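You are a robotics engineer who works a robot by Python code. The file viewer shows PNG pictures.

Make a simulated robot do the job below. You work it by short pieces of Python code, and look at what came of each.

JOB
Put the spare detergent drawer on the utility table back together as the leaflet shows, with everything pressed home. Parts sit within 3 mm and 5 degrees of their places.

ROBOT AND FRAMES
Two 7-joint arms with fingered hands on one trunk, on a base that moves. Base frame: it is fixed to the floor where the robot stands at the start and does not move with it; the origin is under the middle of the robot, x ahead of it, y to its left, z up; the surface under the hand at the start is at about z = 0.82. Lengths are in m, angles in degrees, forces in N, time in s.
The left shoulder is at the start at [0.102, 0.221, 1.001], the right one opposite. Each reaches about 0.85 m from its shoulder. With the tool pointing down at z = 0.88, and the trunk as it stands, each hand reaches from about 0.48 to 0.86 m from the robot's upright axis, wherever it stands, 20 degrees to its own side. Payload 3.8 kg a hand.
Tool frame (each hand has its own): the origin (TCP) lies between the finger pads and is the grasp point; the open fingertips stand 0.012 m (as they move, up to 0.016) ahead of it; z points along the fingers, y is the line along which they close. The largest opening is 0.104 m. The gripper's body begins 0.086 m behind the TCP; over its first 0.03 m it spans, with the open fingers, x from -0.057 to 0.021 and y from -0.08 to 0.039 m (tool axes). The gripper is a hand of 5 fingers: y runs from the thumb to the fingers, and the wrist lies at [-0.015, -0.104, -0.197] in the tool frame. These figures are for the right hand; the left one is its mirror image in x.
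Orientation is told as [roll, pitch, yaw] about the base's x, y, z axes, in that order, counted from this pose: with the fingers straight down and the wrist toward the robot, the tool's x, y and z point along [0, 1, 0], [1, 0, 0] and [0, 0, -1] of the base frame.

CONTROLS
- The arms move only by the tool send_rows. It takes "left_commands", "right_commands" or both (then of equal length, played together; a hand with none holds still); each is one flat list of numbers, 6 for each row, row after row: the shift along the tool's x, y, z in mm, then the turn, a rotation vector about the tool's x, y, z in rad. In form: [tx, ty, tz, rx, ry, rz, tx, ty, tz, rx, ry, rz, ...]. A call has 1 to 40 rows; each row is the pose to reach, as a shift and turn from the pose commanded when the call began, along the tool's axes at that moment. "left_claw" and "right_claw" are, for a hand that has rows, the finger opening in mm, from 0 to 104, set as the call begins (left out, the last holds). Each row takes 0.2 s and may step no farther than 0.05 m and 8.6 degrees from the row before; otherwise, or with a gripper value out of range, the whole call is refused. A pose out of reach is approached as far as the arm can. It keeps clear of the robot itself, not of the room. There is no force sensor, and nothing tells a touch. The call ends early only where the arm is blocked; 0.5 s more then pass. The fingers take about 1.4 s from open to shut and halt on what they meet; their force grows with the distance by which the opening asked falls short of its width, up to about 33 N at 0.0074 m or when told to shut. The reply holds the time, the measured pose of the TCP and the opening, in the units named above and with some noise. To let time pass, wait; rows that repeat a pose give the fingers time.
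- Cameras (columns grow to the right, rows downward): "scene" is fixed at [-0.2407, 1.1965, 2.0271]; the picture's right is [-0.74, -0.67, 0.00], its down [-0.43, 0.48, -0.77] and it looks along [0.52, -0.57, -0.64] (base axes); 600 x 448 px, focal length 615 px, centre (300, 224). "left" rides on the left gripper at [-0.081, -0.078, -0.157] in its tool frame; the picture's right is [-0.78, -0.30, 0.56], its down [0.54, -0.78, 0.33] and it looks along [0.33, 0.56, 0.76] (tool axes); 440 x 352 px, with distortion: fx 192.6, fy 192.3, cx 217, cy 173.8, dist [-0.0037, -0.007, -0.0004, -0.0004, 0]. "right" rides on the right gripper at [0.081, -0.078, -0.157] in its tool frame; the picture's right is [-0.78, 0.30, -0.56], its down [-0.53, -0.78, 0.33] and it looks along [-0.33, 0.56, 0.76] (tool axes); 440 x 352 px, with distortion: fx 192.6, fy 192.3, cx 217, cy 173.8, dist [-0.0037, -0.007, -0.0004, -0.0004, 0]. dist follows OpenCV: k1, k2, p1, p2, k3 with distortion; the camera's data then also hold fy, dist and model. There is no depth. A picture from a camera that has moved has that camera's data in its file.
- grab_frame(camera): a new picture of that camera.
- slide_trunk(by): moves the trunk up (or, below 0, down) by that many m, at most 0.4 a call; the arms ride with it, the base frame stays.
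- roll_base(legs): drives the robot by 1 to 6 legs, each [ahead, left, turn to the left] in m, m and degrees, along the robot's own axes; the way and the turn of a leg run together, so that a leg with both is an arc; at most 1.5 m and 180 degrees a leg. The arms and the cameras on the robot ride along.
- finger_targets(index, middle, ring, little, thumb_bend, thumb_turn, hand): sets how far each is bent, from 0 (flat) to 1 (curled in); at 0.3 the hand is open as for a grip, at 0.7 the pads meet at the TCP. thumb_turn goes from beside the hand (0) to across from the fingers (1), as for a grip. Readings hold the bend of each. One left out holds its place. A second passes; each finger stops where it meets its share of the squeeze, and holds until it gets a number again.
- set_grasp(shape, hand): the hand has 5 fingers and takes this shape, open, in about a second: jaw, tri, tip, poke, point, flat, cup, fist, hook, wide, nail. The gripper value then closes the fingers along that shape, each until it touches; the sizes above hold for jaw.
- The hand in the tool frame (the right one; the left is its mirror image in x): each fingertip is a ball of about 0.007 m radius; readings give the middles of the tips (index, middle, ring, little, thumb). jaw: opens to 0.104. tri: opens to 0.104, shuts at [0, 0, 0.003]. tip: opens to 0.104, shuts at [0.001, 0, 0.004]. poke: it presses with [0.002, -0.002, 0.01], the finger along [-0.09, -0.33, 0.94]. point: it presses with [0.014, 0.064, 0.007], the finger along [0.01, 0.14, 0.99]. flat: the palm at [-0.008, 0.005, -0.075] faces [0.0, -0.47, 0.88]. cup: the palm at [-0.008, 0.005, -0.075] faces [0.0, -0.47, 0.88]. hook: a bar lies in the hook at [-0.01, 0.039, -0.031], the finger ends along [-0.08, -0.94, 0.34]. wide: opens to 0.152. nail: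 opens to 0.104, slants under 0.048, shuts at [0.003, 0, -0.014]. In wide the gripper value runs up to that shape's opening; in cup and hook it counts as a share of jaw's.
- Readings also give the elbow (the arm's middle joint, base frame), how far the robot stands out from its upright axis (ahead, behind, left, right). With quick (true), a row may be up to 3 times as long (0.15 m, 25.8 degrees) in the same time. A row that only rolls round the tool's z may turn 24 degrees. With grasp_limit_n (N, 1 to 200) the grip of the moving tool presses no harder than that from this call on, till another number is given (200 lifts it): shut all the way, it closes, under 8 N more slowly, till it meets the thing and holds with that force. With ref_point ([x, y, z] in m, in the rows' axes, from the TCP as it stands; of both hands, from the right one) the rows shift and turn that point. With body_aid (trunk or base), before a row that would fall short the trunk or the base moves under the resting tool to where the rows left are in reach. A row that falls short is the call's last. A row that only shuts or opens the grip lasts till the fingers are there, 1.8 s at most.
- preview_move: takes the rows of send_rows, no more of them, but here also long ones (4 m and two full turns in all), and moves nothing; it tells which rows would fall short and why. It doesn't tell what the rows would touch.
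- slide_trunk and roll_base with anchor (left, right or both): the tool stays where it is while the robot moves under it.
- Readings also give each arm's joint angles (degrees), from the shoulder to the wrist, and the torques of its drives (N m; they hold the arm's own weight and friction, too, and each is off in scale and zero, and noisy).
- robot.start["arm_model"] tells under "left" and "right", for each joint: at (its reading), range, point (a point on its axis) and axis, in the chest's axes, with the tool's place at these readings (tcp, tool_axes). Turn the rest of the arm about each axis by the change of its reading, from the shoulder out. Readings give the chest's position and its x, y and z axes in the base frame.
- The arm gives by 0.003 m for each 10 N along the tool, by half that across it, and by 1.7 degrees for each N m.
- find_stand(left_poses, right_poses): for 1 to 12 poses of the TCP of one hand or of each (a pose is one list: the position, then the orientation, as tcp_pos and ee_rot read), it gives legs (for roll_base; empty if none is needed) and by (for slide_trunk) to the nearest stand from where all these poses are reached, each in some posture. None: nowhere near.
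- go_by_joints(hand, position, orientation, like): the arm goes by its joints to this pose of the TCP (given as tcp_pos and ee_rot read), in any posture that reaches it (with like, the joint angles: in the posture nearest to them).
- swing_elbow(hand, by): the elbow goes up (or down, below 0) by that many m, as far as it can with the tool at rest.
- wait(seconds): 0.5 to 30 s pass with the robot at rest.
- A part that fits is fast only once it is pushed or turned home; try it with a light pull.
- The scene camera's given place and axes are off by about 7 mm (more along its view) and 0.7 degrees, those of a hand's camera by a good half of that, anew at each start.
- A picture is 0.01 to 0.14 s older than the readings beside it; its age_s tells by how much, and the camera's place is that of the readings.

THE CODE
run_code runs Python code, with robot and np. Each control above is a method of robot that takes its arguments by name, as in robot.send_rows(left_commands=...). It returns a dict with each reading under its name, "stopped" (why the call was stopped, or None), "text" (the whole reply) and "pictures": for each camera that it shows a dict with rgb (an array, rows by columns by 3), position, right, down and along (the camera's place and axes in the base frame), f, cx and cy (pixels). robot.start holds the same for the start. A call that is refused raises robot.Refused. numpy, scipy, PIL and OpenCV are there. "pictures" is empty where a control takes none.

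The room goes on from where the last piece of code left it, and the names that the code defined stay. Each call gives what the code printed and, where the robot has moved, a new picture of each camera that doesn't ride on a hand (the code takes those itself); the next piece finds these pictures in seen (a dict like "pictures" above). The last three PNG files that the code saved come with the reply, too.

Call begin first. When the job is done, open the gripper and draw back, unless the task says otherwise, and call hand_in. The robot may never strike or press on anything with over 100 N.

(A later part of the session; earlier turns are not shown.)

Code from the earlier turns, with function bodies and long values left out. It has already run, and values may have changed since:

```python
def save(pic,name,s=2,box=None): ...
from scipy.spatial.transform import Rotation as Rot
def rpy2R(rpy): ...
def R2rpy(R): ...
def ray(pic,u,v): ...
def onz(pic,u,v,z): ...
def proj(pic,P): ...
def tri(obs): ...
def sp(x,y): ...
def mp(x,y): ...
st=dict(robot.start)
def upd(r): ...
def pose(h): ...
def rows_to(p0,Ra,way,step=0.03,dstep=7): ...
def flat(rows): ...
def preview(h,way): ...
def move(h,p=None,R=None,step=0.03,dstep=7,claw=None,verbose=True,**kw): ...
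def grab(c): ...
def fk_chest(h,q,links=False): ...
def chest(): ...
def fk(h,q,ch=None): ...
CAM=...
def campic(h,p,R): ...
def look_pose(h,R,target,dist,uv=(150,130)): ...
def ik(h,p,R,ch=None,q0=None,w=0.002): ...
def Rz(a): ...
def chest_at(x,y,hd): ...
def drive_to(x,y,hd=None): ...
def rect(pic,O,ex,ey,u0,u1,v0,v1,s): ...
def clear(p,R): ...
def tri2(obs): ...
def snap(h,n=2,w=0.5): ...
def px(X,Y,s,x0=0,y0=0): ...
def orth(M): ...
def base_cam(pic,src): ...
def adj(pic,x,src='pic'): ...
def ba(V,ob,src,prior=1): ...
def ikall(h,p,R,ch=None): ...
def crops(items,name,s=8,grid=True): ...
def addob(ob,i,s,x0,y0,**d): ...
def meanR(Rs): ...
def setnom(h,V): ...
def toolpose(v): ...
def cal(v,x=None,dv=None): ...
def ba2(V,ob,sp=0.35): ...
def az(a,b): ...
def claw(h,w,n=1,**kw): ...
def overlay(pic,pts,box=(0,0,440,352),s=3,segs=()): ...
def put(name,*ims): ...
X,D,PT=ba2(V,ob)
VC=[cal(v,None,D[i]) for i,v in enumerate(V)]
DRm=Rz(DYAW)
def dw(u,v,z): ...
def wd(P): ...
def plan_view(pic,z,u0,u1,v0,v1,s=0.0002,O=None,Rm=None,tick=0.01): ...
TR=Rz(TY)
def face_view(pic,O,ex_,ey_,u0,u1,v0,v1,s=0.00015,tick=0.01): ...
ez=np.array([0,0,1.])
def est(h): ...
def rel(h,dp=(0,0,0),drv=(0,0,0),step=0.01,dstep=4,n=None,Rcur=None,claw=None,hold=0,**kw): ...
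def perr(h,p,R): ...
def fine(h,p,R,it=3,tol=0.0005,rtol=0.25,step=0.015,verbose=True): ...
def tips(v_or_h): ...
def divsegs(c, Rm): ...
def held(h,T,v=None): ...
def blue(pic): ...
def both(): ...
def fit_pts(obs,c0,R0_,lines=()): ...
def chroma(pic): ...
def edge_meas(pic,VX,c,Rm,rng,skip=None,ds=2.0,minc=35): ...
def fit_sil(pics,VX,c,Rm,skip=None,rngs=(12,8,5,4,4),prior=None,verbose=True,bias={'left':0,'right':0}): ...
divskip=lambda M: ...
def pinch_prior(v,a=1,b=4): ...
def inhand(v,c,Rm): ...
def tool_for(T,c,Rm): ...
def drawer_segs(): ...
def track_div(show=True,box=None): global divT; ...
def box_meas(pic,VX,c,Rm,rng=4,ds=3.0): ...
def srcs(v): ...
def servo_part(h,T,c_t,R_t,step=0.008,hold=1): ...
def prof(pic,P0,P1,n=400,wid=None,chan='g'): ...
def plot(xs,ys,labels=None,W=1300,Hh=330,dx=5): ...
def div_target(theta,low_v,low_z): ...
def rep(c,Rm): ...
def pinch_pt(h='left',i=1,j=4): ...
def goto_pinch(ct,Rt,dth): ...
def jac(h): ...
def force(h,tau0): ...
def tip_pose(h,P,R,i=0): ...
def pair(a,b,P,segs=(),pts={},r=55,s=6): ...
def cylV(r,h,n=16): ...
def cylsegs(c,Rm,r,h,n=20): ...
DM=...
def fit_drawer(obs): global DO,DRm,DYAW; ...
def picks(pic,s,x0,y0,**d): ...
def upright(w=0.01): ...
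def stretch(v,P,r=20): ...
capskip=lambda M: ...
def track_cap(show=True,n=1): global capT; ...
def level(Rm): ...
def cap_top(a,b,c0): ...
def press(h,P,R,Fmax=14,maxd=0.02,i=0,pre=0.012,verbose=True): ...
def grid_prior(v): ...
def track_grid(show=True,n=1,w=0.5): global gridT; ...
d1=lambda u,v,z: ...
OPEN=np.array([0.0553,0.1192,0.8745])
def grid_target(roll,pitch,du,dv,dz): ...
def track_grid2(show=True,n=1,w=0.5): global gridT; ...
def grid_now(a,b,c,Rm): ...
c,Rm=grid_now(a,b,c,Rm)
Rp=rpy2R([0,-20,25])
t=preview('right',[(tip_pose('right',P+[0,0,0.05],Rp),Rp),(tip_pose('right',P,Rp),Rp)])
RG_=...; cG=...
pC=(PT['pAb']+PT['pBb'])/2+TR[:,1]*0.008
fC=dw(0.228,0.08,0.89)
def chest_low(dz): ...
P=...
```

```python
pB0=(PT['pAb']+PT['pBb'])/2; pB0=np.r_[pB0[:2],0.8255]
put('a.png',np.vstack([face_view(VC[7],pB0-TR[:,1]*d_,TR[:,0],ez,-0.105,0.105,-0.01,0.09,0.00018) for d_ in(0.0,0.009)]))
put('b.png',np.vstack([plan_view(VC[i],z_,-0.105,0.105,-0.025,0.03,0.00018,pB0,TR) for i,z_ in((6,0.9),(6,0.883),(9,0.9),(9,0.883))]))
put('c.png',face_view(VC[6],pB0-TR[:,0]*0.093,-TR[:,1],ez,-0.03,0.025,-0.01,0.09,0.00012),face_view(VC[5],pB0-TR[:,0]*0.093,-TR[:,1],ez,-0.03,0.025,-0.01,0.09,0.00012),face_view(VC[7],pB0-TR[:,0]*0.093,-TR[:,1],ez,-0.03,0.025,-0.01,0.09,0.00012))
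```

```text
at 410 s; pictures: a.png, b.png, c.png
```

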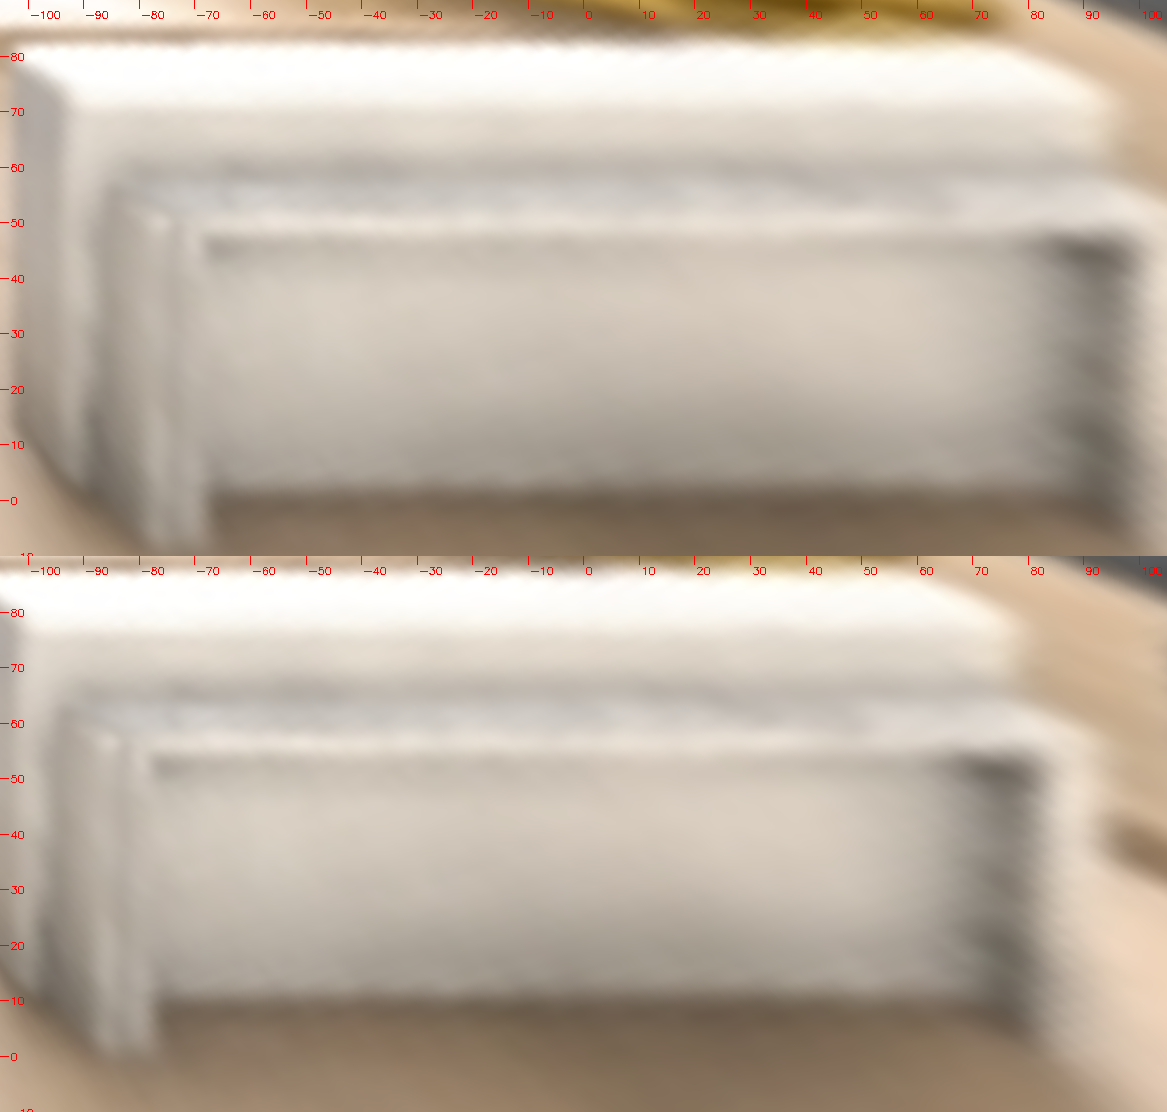

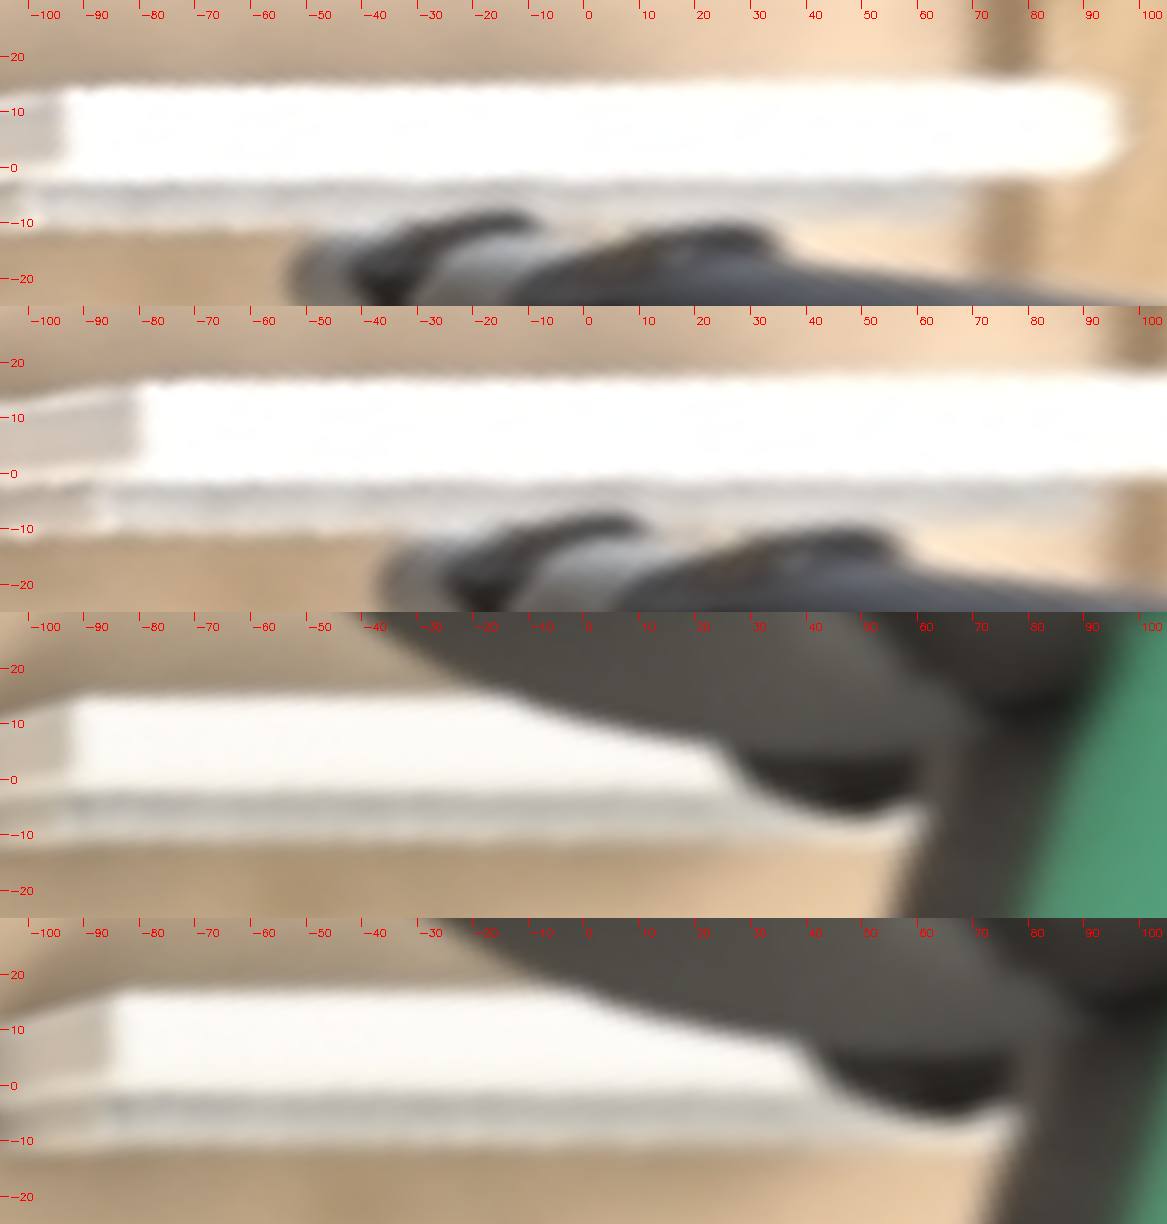

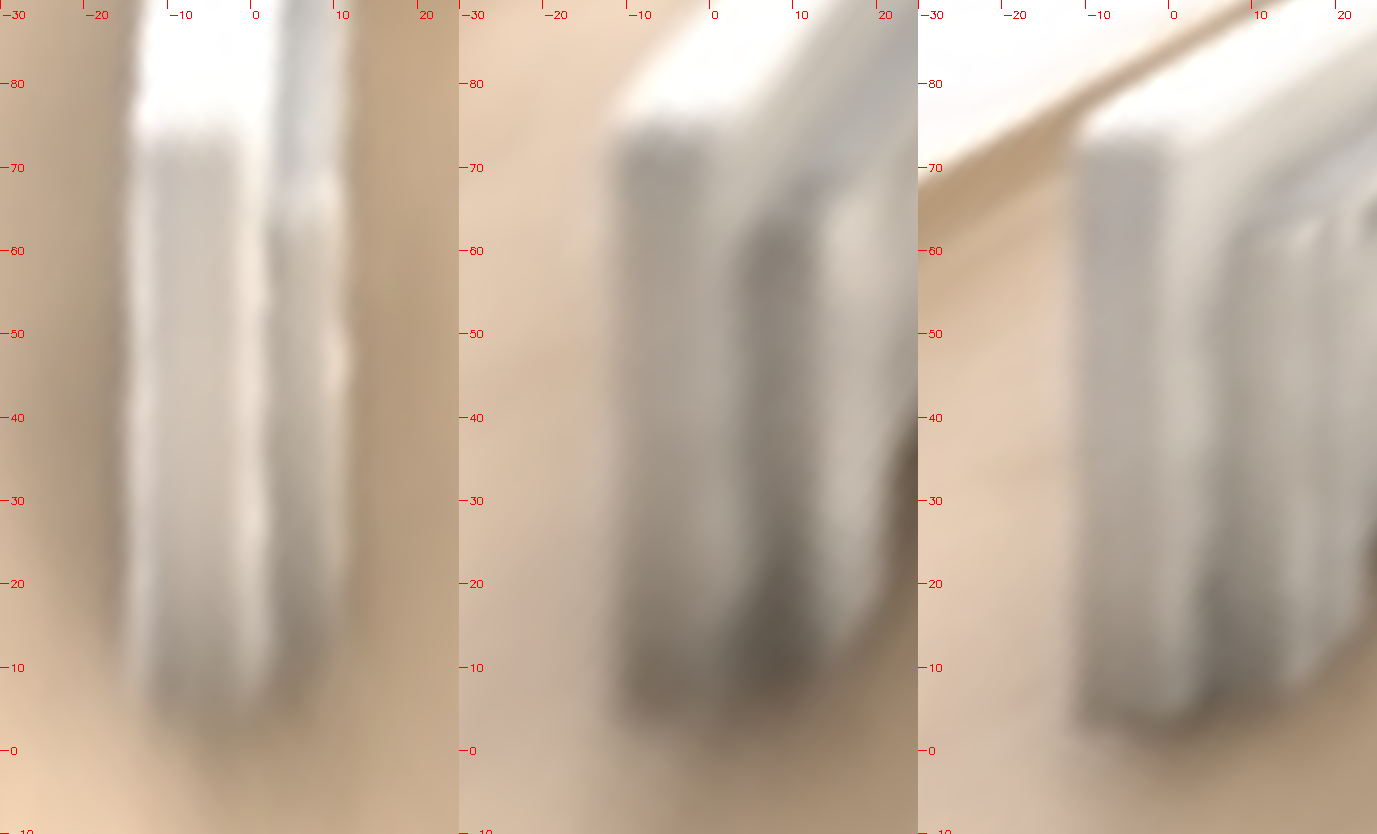

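```python
move('left',[0.64,0.33,1.08],rpy2R([0,-15,-50]))
move('right',[0.58,-0.12,1.06],rpy2R([0,-10,55]))
upd(robot.slide_trunk(by=-0.05)); print(st['left_tcp_pos'],st['right_tcp_pos'],st['left_elbow'],st['stands out'],st['chest position'])
upd(robot.set_grasp(shape='tri',hand='left')); claw('left',50)
# panel frame: origin bottom centre of its back face; columns: length, front normal, up
PN0=pB0+TR@[0.001,-0.0015,0]; PR0=TR.copy()
Rg=rpy2R([-14,7,117.65])
pg=PN0+TR[:,1]*0.008; pg[2]=0.892-(Rg@[0,-0.0145,0.003])[2]; print(pg,[ (pg+Rg@np.array(t_))[2] for t_ in([-.0087,.0145,.0037],[.0087,.0145,.0037],[0,-.0145,.003])])
pg-= TR[:,1]*((Rg@[0,0,0.0035])@TR[:,1])
way=[(np.array([0.66,0.42,1.03]),rpy2R([0,-5,10])),(np.array([0.69,0.5,1.02]),rpy2R([-10,0,70])),(pg+[0,0,0.08],Rg),(pg,Rg)]
print(preview('left',way))
```

```text
left at [0.6398 0.3308 1.0787] [ -0.1 -15.4 -49.6] err mm [-0.2  0.8 -1.3] deg 0.56 open 0.0
right at [ 0.5791 -0.1199  1.0604] [  0. -10.  55.] err mm [-0.9  0.1  0.4] deg 0.0 open 0.0
[0.6403, 0.3299, 1.0308] [0.5785, -0.1202, 1.0113] [0.2788, 0.6076, 1.0941] [0.595, 0.33, 0.5, 0.573] [0.0901, 0.1776, 1.2286]
[0.7166 0.5567 0.8931] [np.float64(0.8898806769632367), np.float64(0.8857026125145678), np.float64(0.892)]
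every row is in reach
left fingertips at the last pose, as now bent (base frame): [[0.71, 0.59, 0.888], [0.695, 0.582, 0.883], [0.684, 0.539, 0.941], [0.673, 0.533, 0.944], [0.732, 0.529, 0.894]]
at 416 s; pictures: scene
```

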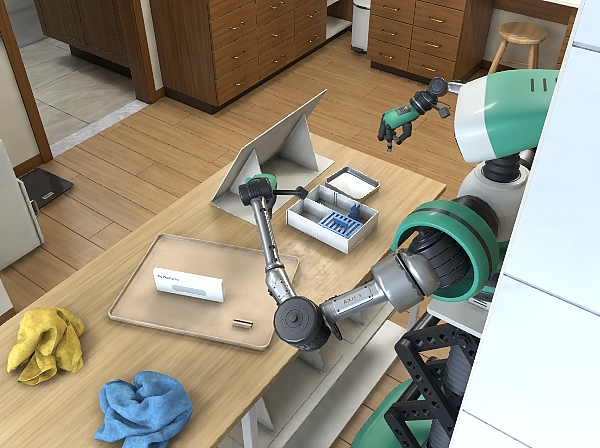

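```python
for w in way[:3]: move('left',*w); print(st['left_joint angles'],st['left_elbow'])
fine('left',pg+[0,0,0.035],Rg,it=2,tol=0.001)
def panelsegs(c,Rm):
    S=[]
    def boxs(x0,x1,y0,y1,z0,z1):
        for y in(y0,y1):
            P=[c+Rm@[x,y,z] for x,z in((x0,z0),(x1,z0),(x1,z1),(x0,z1),(x0,z0))]; S.extend(zip(P[:-1],P[1:]))
        for x in(x0,x1):
            for z in(z0,z1): S.append((c+Rm@[x,y0,z],c+Rm@[x,y1,z]))
    boxs(-.094,.094,0,.016,0,.073)
    P=[c+Rm@[x,-.009,z] for x,z in((-.089,0),(-.089,.0585),(.089,.0585),(.089,0),(.0805,0),(.0805,.0545),(-.0805,.0545),(-.0805,0),(-.089,0))]; S.extend(zip(P[:-1],P[1:]))
    return S
a=cal(snap('left',3)); put('a.png',overlay(a,tips('left'),(110,60,400,340),4,panelsegs(PN0,PR0)))
```

```text
left at [0.6603 0.4198 1.0316] [-0.2 -4.7  9.8] err mm [ 0.3 -0.2  1.6] deg 0.42 open 0.0498
[53.1, 44.3, -40.7, 106.5, 34.7, -85.4, 46.4] [0.2953, 0.5999, 1.1007]
left at [0.6901 0.4996 1.0168] [-10.   -0.2  70.2] err mm [ 0.1 -0.4 -3.2] deg 0.28 open 0.0498
[56.7, 32.4, -38.0, 87.7, 14.3, -107.3, 88.9] [0.331, 0.5539, 1.0894]
left at [0.7162 0.5591 0.9761] [-14.    6.9 117.3] err mm [-0.2454  2.0111  2.9779] deg 0.36 open 0.0498
[65.5, 19.1, -32.7, 52.6, 5.0, -110.6, 121.8] [0.3744, 0.4892, 1.1139]
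left fine: target [0.7164 0.5571 0.9281] left mm [ 1.4868  0.7138 -0.7814] deg [0.2015 0.2901 0.2305] open 0.0498
at 425 s; pictures: scene, a.png
```

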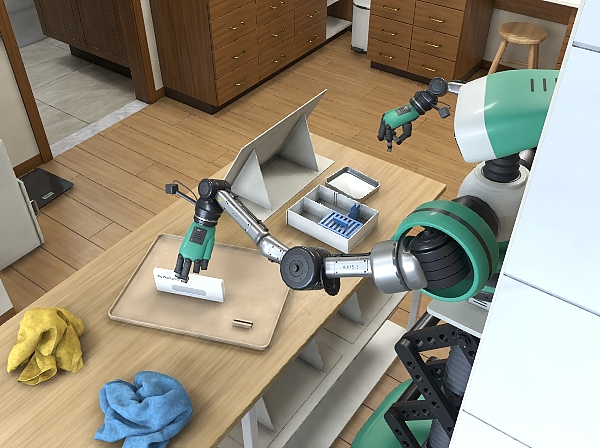

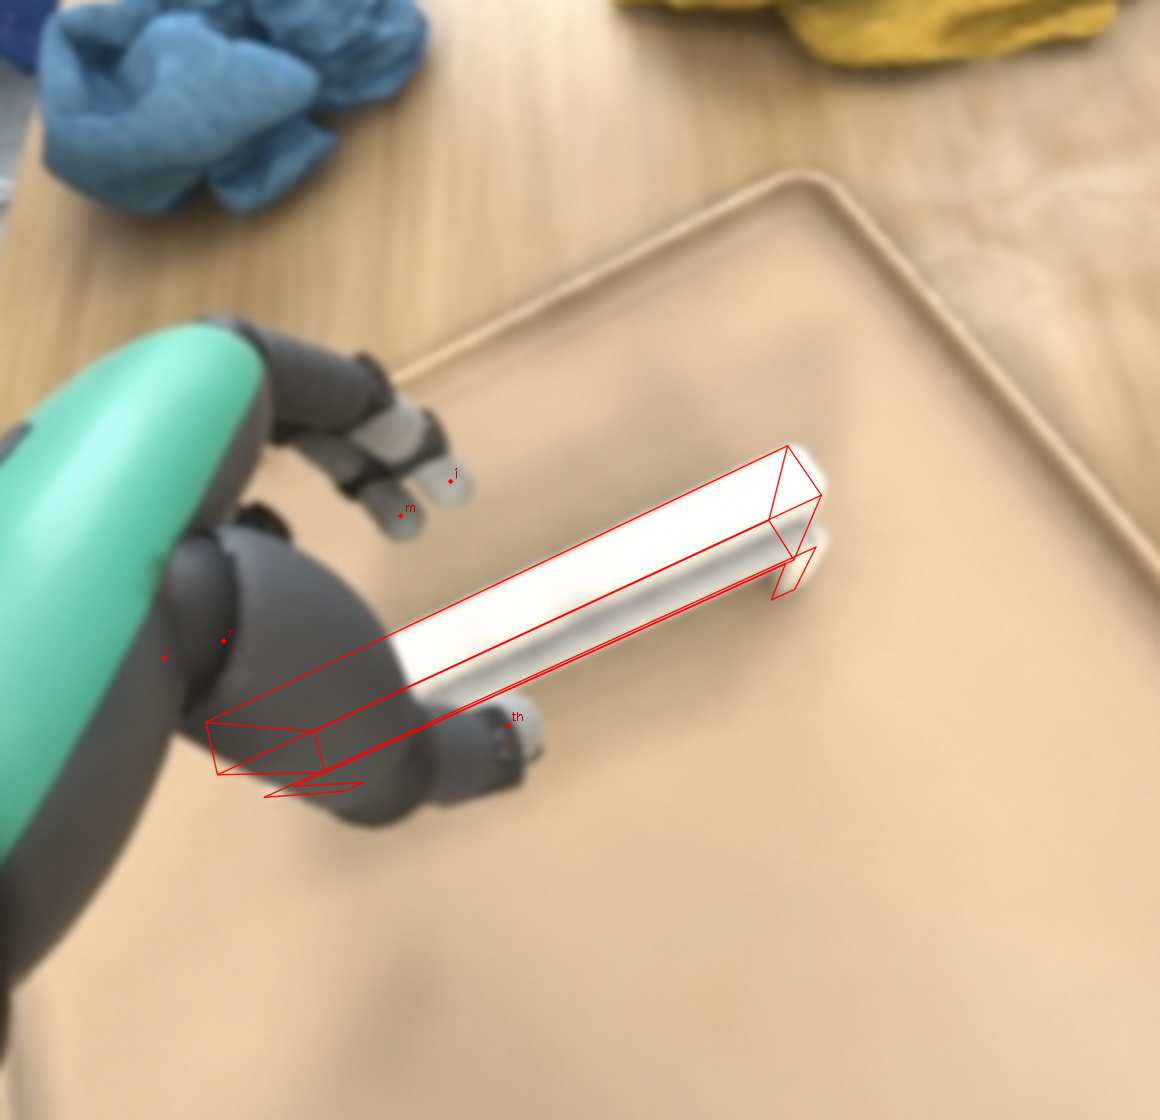

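```python
PN0=PN0+TR[:,0]*0.001; pg=pg+TR[:,0]*0.001
claw('left',42)
fine('left',pg+[0,0,0.01],Rg,it=1,step=0.008)
fine('left',pg,Rg,it=2,tol=0.001,step=0.004); print(st['left_joint angles'])
claw('left',26)
upd(robot.wait(seconds=0.5))
def inpanel(P,c=None,Rm=None): return ((PR0 if Rm is None else Rm).T@(P-(PN0 if c is None else c))*1000).round(1)
print({k:inpanel(v) for k,v in tips('left').items()})
a,b=both(); put('a.png',overlay(a,tips('left'),(160,120,360,300),5,panelsegs(PN0,PR0)))
```

```text
left fine: target [0.7173 0.5576 0.9031] left mm [1.819  0.8716 0.3494] deg [-0.1554 -0.1714 -0.2975] open 0.0417
left fine: target [0.7173 0.5576 0.8931] left mm [0.2052 0.0713 0.7659] deg [-0.1117 -0.1694 -0.2498] open 0.0417
[61.6, 15.7, -32.7, 43.3, 3.1, -100.3, 125.7]
{'i': array([ 9.6, 28.4, 62.4]), 'm': array([-8. , 27.4, 58.3]), 'r': array([-37.9,   7.1, 115.6]), 'l': array([-50.1,   7. , 118.9]), 'th': array([  0.3, -12.3,  66.3])}
at 431 s; pictures: scene, a.png
```

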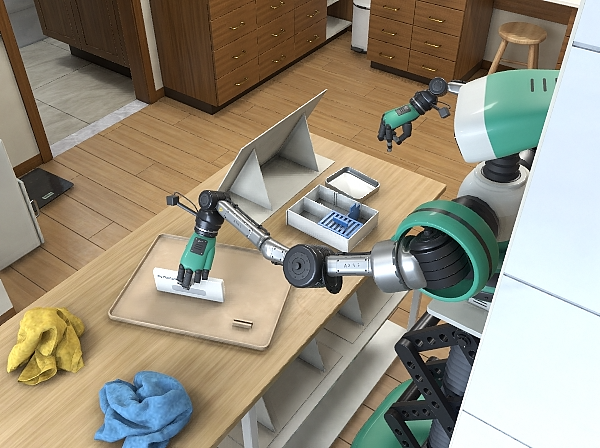

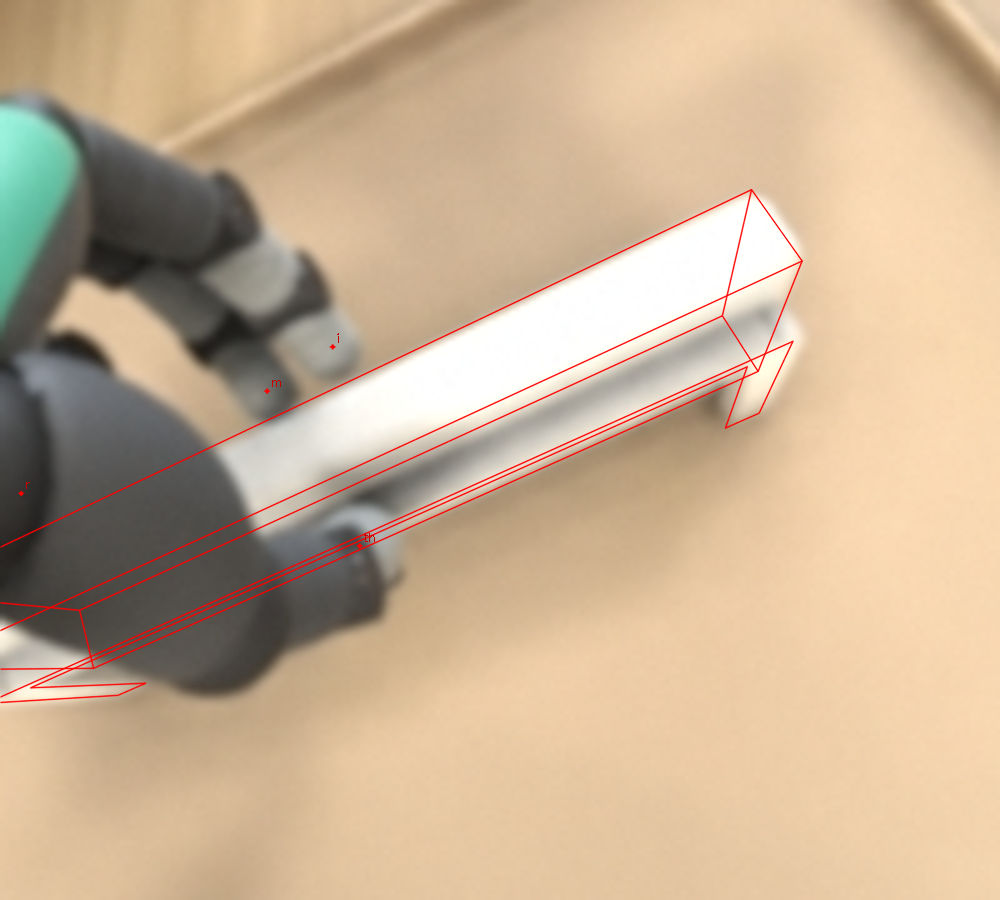

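```python
claw('left',10.5,grasp_limit_n=15); upd(robot.wait(seconds=1.0))
print(st['left_opening'],st['left_fingertips'],{k:inpanel(v) for k,v in tips('left').items() if k in('i','m','th')})
a,b=both(); panT=inhand(a,PN0,PR0); i1=overlay(a,{},(130,120,360,300),3,panelsegs(PN0,PR0)); a0=a
rel('left',[0,0,0.006],step=0.003)
for k in range(3):
    upd(robot.wait(seconds=1.0)); print(st['left_opening'],st['left_fingertips'][:2],st['left_fingertips'][4])
a,b=both(); put('a.png',i1,overlay(a,{},(130,120,360,300),3,panelsegs(*held('left',panT,a))))
put('b.png',overlay(b,{},(lambda u:(max(u[0]-45,0),max(u[1]-40,0),u[0]+45,u[1]+40))(proj(b,PN0+[0,0,.04])[0].astype(int)),9,panelsegs(*held('left',panT,a))))
```

```text
0.0125 [[-0.0077, 0.0114, 0.0042], [0.0088, 0.0125, 0.0038], [0.0252, -0.0053, -0.0656], [0.0368, -0.0064, -0.0709], [-0.0002, -0.013, 0.0016]] {'i': array([ 8.3, 19.7, 63.2]), 'm': array([-7.8, 20.3, 59.5]), 'th': array([ 0.5, -4.5, 66.8])}
0.0122 [[-0.0089, 0.0126, 0.0036], [0.0082, 0.0134, 0.004]] [-0.0001, -0.0143, 0.0019]
0.0122 [[-0.0089, 0.0126, 0.0036], [0.0082, 0.0134, 0.004]] [-0.0001, -0.0143, 0.0019]
0.0123 [[-0.0089, 0.0126, 0.0036], [0.0082, 0.0134, 0.004]] [-0.0001, -0.0143, 0.0019]
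at 437 s; pictures: scene, a.png, b.png
```

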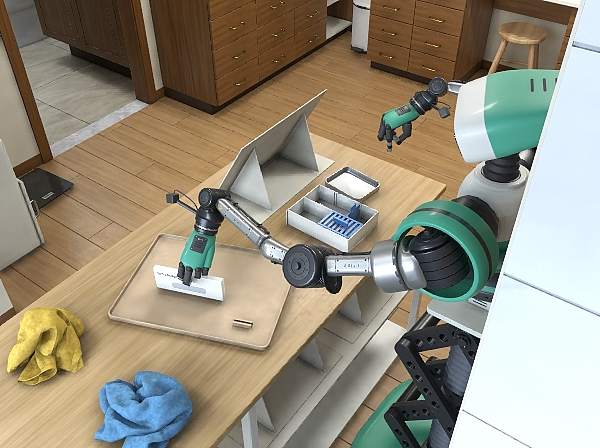

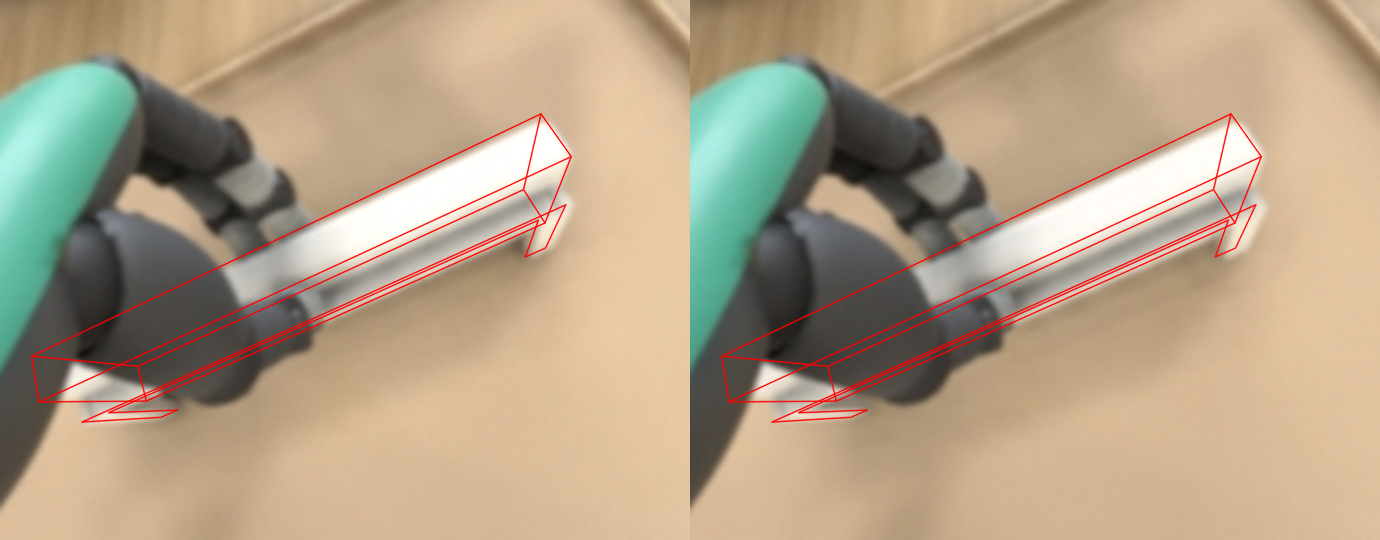

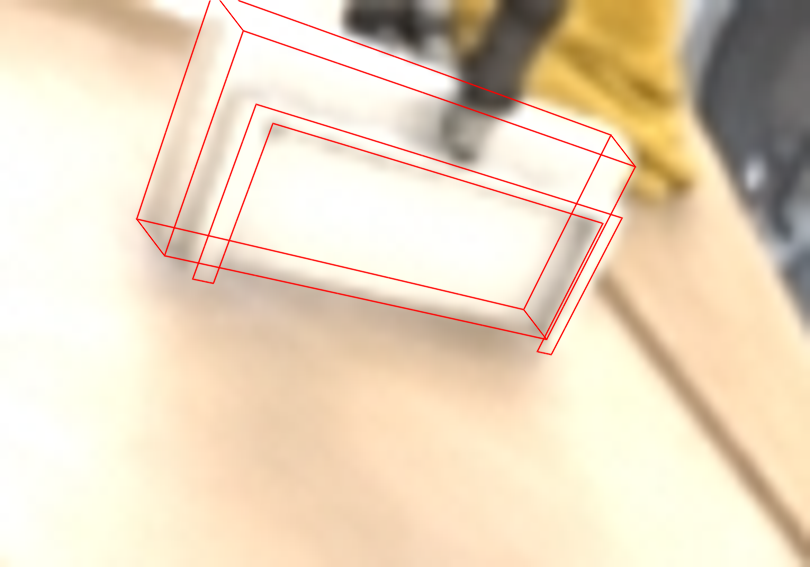

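```python
Fe=dw(0.218,0.0,0.875); print(Fe)
handpts=np.array([[0,0,.011],[.02,.04,-.03],[-.05,.04,-.03],[.02,.045,-.08],[-.058,.045,-.08],[0,-.045,-.03],[.02,-.06,-.1],[-.058,-.05,-.1],[.024,0,-.15],[-.06,-.05,-.17],[-.015,-.15,-.2],[-.06,-.104,-.2],[.03,-.104,-.2],[.081,-.078,-.157],[.1,-.1,-.18]])
cand=[]
for rpy,uv,dd in[([0,-25,65],(200,110),0.25),([0,-25,75],(240,90),0.25),([-10,-25,80],(250,90),0.25),([0,-30,85],(260,85),0.25),([10,-30,75],(250,80),0.26),([0,-35,90],(290,80),0.26),([0,-20,90],(290,70),0.26)]:
    R=rpy2R(rpy); p=look_pose('right',R,Fe+[0,0,0.01],dd,uv); H_=p+handpts@R.T
    print(rpy,p.round(3),'cam',campic('right',p,R)['position'].round(3),'minz',H_[:,2].min().round(3),'maxx',H_[:,0].max().round(3),'maxy',H_[:,1].max().round(3),ik('right',p,R)); cand.append((p,R))
```

```text
[0.7386 0.0098 0.875 ]
[0, -25, 65] [ 0.75  -0.108  0.847] cam [ 0.619 -0.198  0.956] minz 0.837 maxx 0.806 maxy -0.078 (array([  64.,   27.,  -38.,   11.,  114.,  -73., -105.]), 0.0129, 9.0)
[0, -25, 75] [ 0.746 -0.104  0.8  ] cam [ 0.633 -0.215  0.909] minz 0.79 maxx 0.804 maxy -0.076 (array([  62.,   27.,  -48.,   11.,  122.,  -73., -113.]), 0.0416, 9.0)
[-10, -25, 80] [ 0.754 -0.104  0.797] cam [ 0.626 -0.213  0.892] minz 0.787 maxx 0.8 maxy -0.074 (array([  60.,   26.,  -38.,   11.,  115.,  -71., -121.]), 0.0354, 9.0)
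[0, -30, 85] [ 0.753 -0.088  0.772] cam [ 0.66  -0.227  0.869] minz 0.763 maxx 0.811 maxy -0.067 (array([  61.,   26.,  -56.,   11.,  131.,  -73., -120.]), 0.0746, 9.0)
[10, -30, 75] [ 0.736 -0.1    0.77 ] cam [ 0.646 -0.233  0.878] minz 0.761 maxx 0.806 maxy -0.079 (array([  59.,   26.,  -43.,   11.,  119.,  -76., -111.]), 0.0705, 9.0)
[0, -35, 90] [ 0.738 -0.075  0.738] cam [ 0.657 -0.229  0.822] minz 0.729 maxx 0.798 maxy -0.06 (array([  56.,   24.,  -45.,   11.,  122.,  -76., -124.]), 0.0908, 9.0)
[0, -20, 90] [ 0.746 -0.112  0.759] cam [ 0.665 -0.239  0.88 ] minz 0.749 maxx 0.806 maxy -0.085 (array([  62.,   25.,  -49.,   11.,  112.,  -74., -120.]), 0.0746, 9.0)
at 437 s; pictures: none, as the robot has not moved
```

```python
def free_px(uv): return (((uv[:,1]<135)&(uv[:,1]>12)&(uv[:,0]>15)&(uv[:,0]<425))|((uv[:,0]<180)&(uv[:,0]>15)&(uv[:,1]>12)&(uv[:,1]<335))).all()
tg=np.array([dw(.218,-.005,.875),dw(.218,-.005,.84),dw(.228,-.014,.955),dw(.218,.165,.875),dw(.218,.165,.93),dw(.11,.08,.875)])
rng_=np.random.default_rng(0); res=[]
for k in range(6000):
    rpy=[rng_.uniform(-35,35),rng_.uniform(-50,10),rng_.uniform(20,110)]; R=rpy2R(rpy)
    cp=np.array([rng_.uniform(.56,.72),rng_.uniform(-.22,-.08),rng_.uniform(.93,1.06)]); p=cp-R@CAM['right'][0]
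    H_=p+handpts@R.T
    if H_[:,2].min()<0.885 or H_[:,0].max()>0.785 or H_[:,1].max()>-0.045: continue
    pic=campic('right',p,R)
    if ((tg-cp)@pic['along']).min()<0.05 or not free_px(proj(pic,tg)): continue
    d_=cp-Fe; res.append((np.linalg.norm(d_)+0.5*abs(d_[0])+0.3*d_[2],rpy,p,cp))
res.sort(key=lambda x:x[0]); print(len(res)); out=[]
for s_,rpy,p,cp in res[:25]:
    q,e,m=ik('right',p,rpy2R(rpy))
    if e<0.001 and m>12: print(round(s_,3),np.round(rpy),p.round(3),cp.round(3),q,m); out.append((p,rpy2R(rpy)))
```

```text
18
0.379 [ 32. -24.  21.] [ 0.727 -0.077  0.905] [ 0.599 -0.141  1.035] [ 33.  37. -14.  63. 101. -55. -42.] 60.0
0.4 [  4. -20.  45.] [ 0.717 -0.108  0.901] [ 0.578 -0.15   1.027] [ 37.  44. -21.  67.  95. -58. -57.] 57.0
0.4 [-32. -37.  74.] [ 0.739 -0.143  0.911] [ 0.562 -0.215  0.938] [  32.   32.    4.   55.  104.  -67. -112.] 48.0
0.413 [ 18. -34.  34.] [ 0.711 -0.102  0.906] [ 0.561 -0.169  1.007] [ 28.  35.  -3.  65. 103. -60. -63.] 55.0
0.417 [ -0. -22.  48.] [ 0.717 -0.121  0.911] [ 0.569 -0.164  1.027] [ 35.  46. -20.  69.  98. -56. -63.] 59.0
0.428 [-28. -45.  78.] [ 0.733 -0.117  0.98 ] [ 0.564 -0.209  0.995] [  34.   31.    6.   60.  107.  -73. -102.] 42.0
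0.43 [ -7. -31.  52.] [ 0.732 -0.132  0.94 ] [ 0.567 -0.184  1.025] [ 33.  45. -14.  68. 106. -55. -75.] 58.0
0.435 [ -9. -19.  54.] [ 0.73  -0.152  0.928] [ 0.575 -0.189  1.037] [ 39.  47. -20.  66.  96. -59. -69.] 56.0
0.435 [-16. -12.  74.] [ 0.733 -0.148  0.924] [ 0.589 -0.213  1.035] [ 50.  43. -26.  55.  94. -72. -89.] 43.0
0.436 [ -1. -19.  56.] [ 0.72  -0.129  0.927] [ 0.582 -0.184  1.05 ] [ 44.  45. -23.  61.  98. -67. -68.] 48.0
0.439 [-28. -21.  72.] [ 0.741 -0.145  0.957] [ 0.569 -0.204  1.022] [ 36.  44. -12.  69.  98. -61. -91.] 54.0
0.439 [-24.   5.  83.] [ 0.719 -0.144  0.92 ] [ 0.574 -0.194  1.037] [ 52.  52. -42.  70.  91. -65. -88.] 50.0
0.441 [-30. -36.  98.] [ 0.724 -0.074  1.015] [ 0.595 -0.214  1.047] [  51.   35.  -12.   49.  110.  -87. -106.] 28.0
0.441 [-18. -36.  76.] [ 0.733 -0.087  0.995] [ 0.579 -0.19   1.049] [ 42.  37.  -8.  61. 105. -74. -90.] 41.0
0.456 [ -0. -21.  49.] [ 0.713 -0.147  0.933] [ 0.566 -0.191  1.05 ] [ 35.  44. -11.  68.  93. -64. -63.] 51.0
0.457 [-11. -24.  56.] [ 0.726 -0.141  0.957] [ 0.565 -0.186  1.053] [ 35.  48. -16.  72.  98. -58. -70.] 57.0
0.459 [-34. -48. 106.] [ 0.698 -0.058  1.057] [ 0.582 -0.213  1.056] [  48.   33.   -6.   52.  118.  -93. -103.] 22.0
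0.466 [ -7. -23.  62.] [ 0.727 -0.152  0.95 ] [ 0.578 -0.22   1.054] [ 45.  43. -16.  56.  99. -72. -79.] 43.0
at 437 s; pictures: none, as the robot has not moved
```

```python
R1v=rpy2R([-10,20,20]); p1v=look_pose('right',R1v,dw(0.218,0.07,0.875),0.215,(120,130)); print(p1v,campic('right',p1v,R1v)['position'],(p1v+handpts@R1v.T).min(0),(p1v+handpts@R1v.T).max(0))
obs_p,obs_R=out[0][0]+[0,0,0.005],out[0][1]
print(preview('right',[(p1v+[0,0,0.03],R1v),(p1v,R1v),(obs_p+[0,0,0.03],obs_R),(obs_p,obs_R)]))
```

```text
[ 0.7575 -0.0277  0.9275] [0.6972 0.0643 1.0863] [ 0.6762 -0.0684  0.9173] [0.8406 0.0808 1.1663]
every row is in reach
right fingertips at the last pose, as now bent (base frame): [[0.726, -0.075, 0.908], [0.722, -0.115, 0.941], [0.727, -0.132, 0.938], [0.732, -0.146, 0.936], [0.717, -0.1, 0.944]]
at 437 s; pictures: scene
```

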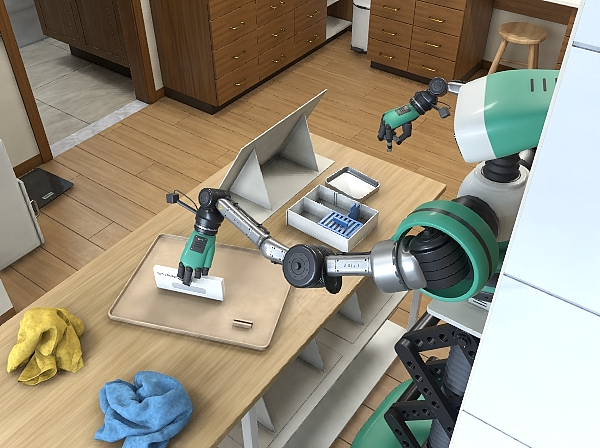

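```python
R1v=rpy2R([-10,8,15]); p1v=look_pose('right',R1v,dw(0.218,0.06,0.875),0.215,(135,130)); print(p1v,campic('right',p1v,R1v)['position'],(p1v+handpts@R1v.T).min(0),(p1v+handpts@R1v.T).max(0))
t=preview('right',[(p1v+[-0.03,0,0.04],R1v),(p1v,R1v),(obs_p+[0,0,0.03],obs_R),(obs_p,obs_R)]);print(t)
if 'every row' in t and (p1v+handpts@R1v.T).max(0)[0]<0.81 and p1v[2]>0.9:
    move('right',p1v+[-0.03,0,0.04],R1v); move('right',p1v,R1v)
    C1=cal(snap('right',4)); put('a.png',overlay(C1,{k:dw(*DM[k]) for k in DM},(0,30,240,270),5))
    move('right',obs_p+[0,0,0.03],obs_R); move('right',obs_p,obs_R)
    C2=cal(snap('right',4)); put('b.png',overlay(C2,{k:dw(*DM[k]) for k in DM},(0,0,260,240),5))
print(st['left_fingertips'])
```

```text
[ 0.7279 -0.0344  0.9195] [0.6445 0.054  1.0695] [ 0.6061 -0.0817  0.9087] [0.7941 0.071  1.1393]
every row is in reach
right fingertips at the last pose, as now bent (base frame): [[0.726, -0.075, 0.908], [0.722, -0.115, 0.941], [0.727, -0.132, 0.938], [0.732, -0.146, 0.936], [0.717, -0.1, 0.944]]
right at [ 0.6991 -0.0338  0.9578] [-10.    7.9  14.8] err mm [ 1.2253  0.6324 -1.6711] deg 0.22 open 0.0
right at [ 0.7272 -0.0369  0.9184] [-10.    8.1  15.3] err mm [-0.6747 -2.4676 -1.0711] deg 0.32 open 0.0
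right at [ 0.7272 -0.0775  0.9434] [ 32.1 -23.9  20.4] err mm [ 0.6192 -0.3872  3.0394] deg 0.42 open 0.0
right at [ 0.7253 -0.0766  0.9104] [ 32.5 -23.2  20.7] err mm [-1.2808  0.5128  0.0394] deg 0.6 open 0.0
[[-0.0089, 0.0126, 0.0036], [0.0086, 0.0134, 0.0044], [0.0251, -0.0035, -0.0642], [0.0368, -0.0064, -0.0709], [0.0005, -0.0134, 0.003]]
at 444 s; pictures: scene, a.png, b.png
```

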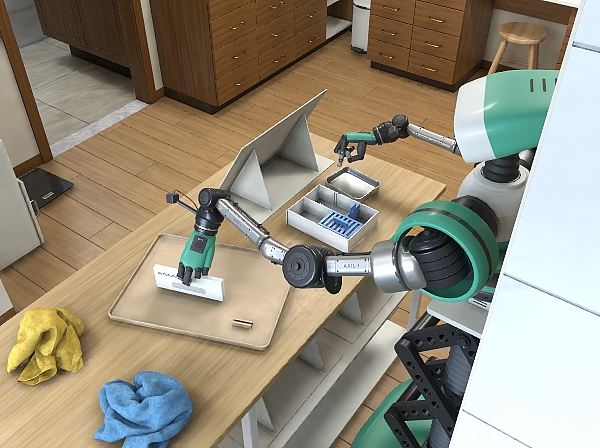

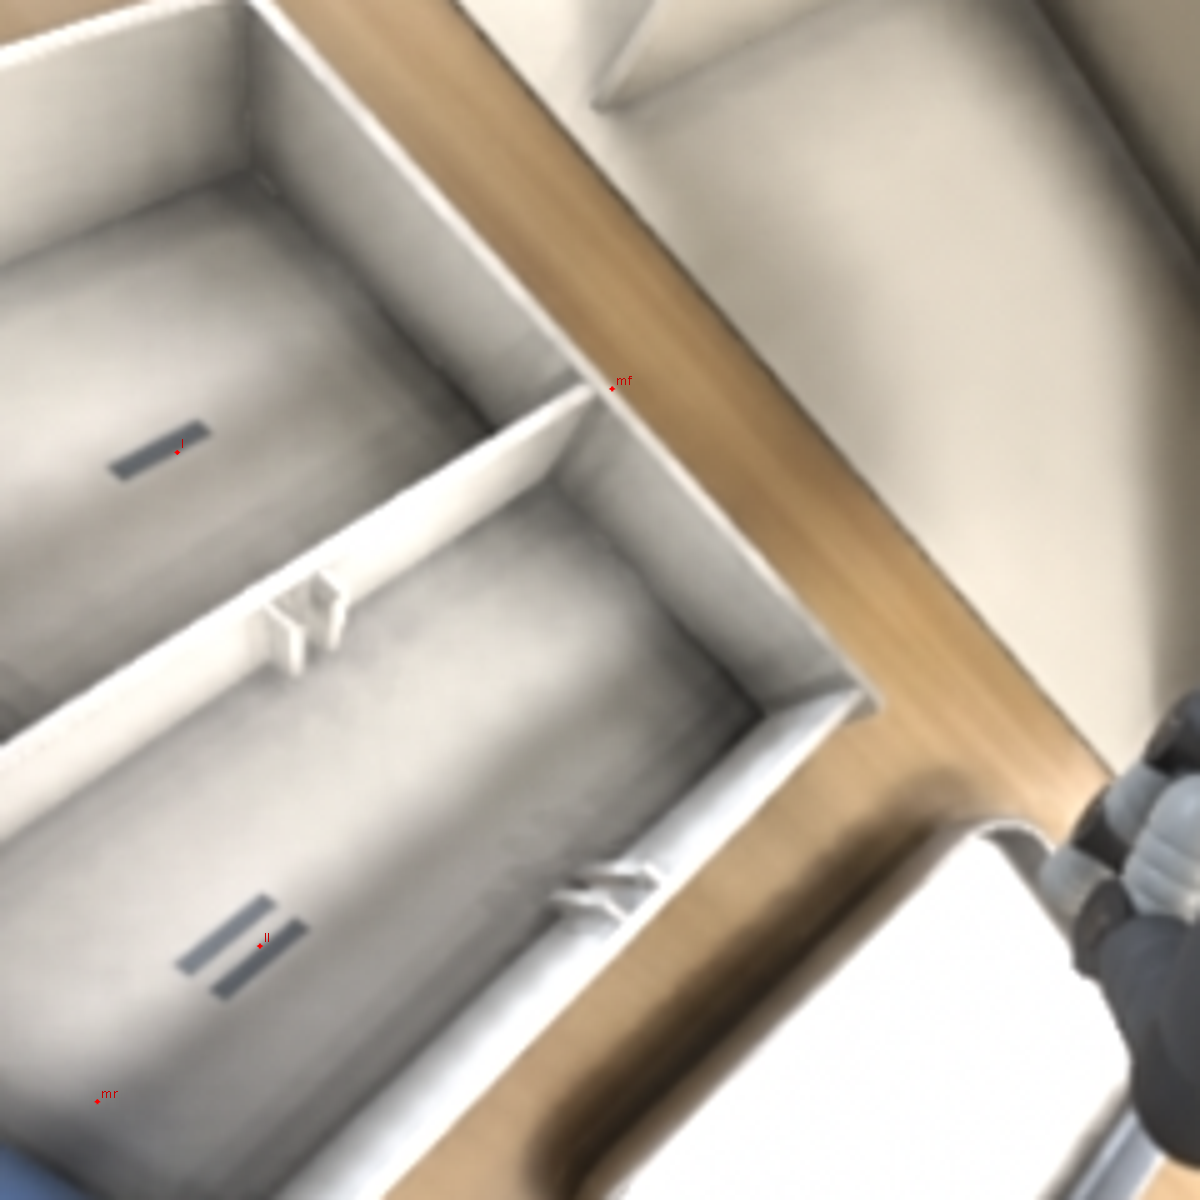

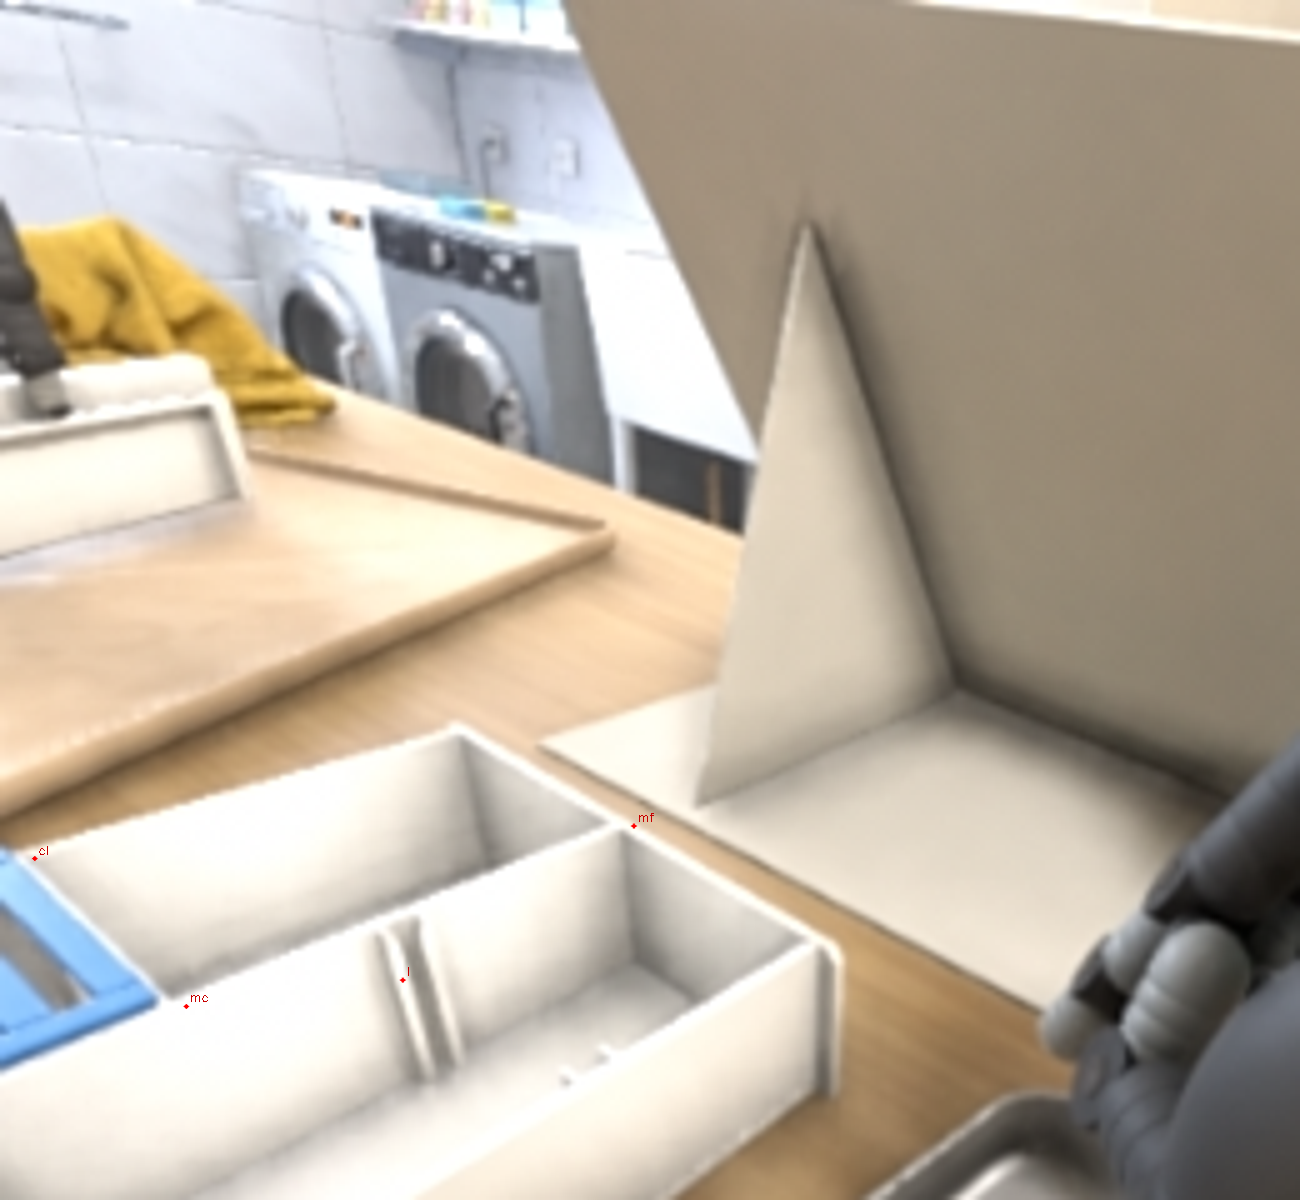

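```python
DM.update(FL=(.2175,.1585,.875),FR=(.2175,.0015,.875))
fit_drawer(picks(C1,5,0,30,I=(160,450),II=(242,947),mf=(598,381),FR=(865,688))+picks(C2,5,0,0,mf=(622,822),FL=(460,730),FR=(815,940)))
put('a.png',np.vstack([np.rot90(plan_view(v,0.875,0.195,0.235,-0.02,0.18,0.00016)) for v in(C1,C2)]))
put('b.png',face_view(C2,dw(0.216,0,0.82),DRm[:,1],ez,-0.02,0.03,-0.005,0.07,0.0001),face_view(C2,dw(0.216,-0.005,0.82),DRm[:,0],ez,-0.02,0.02,-0.005,0.07,0.0001))
```

```text
drawer [ 0.5193 -0.0028  3.8765] res [-0.7 -0.3  0.  -0.1 -0.5  0.5  0.  -0.3  0.2  0.6  0.7  0.3  0.9 -0. ]
at 444 s; pictures: a.png, b.png
```

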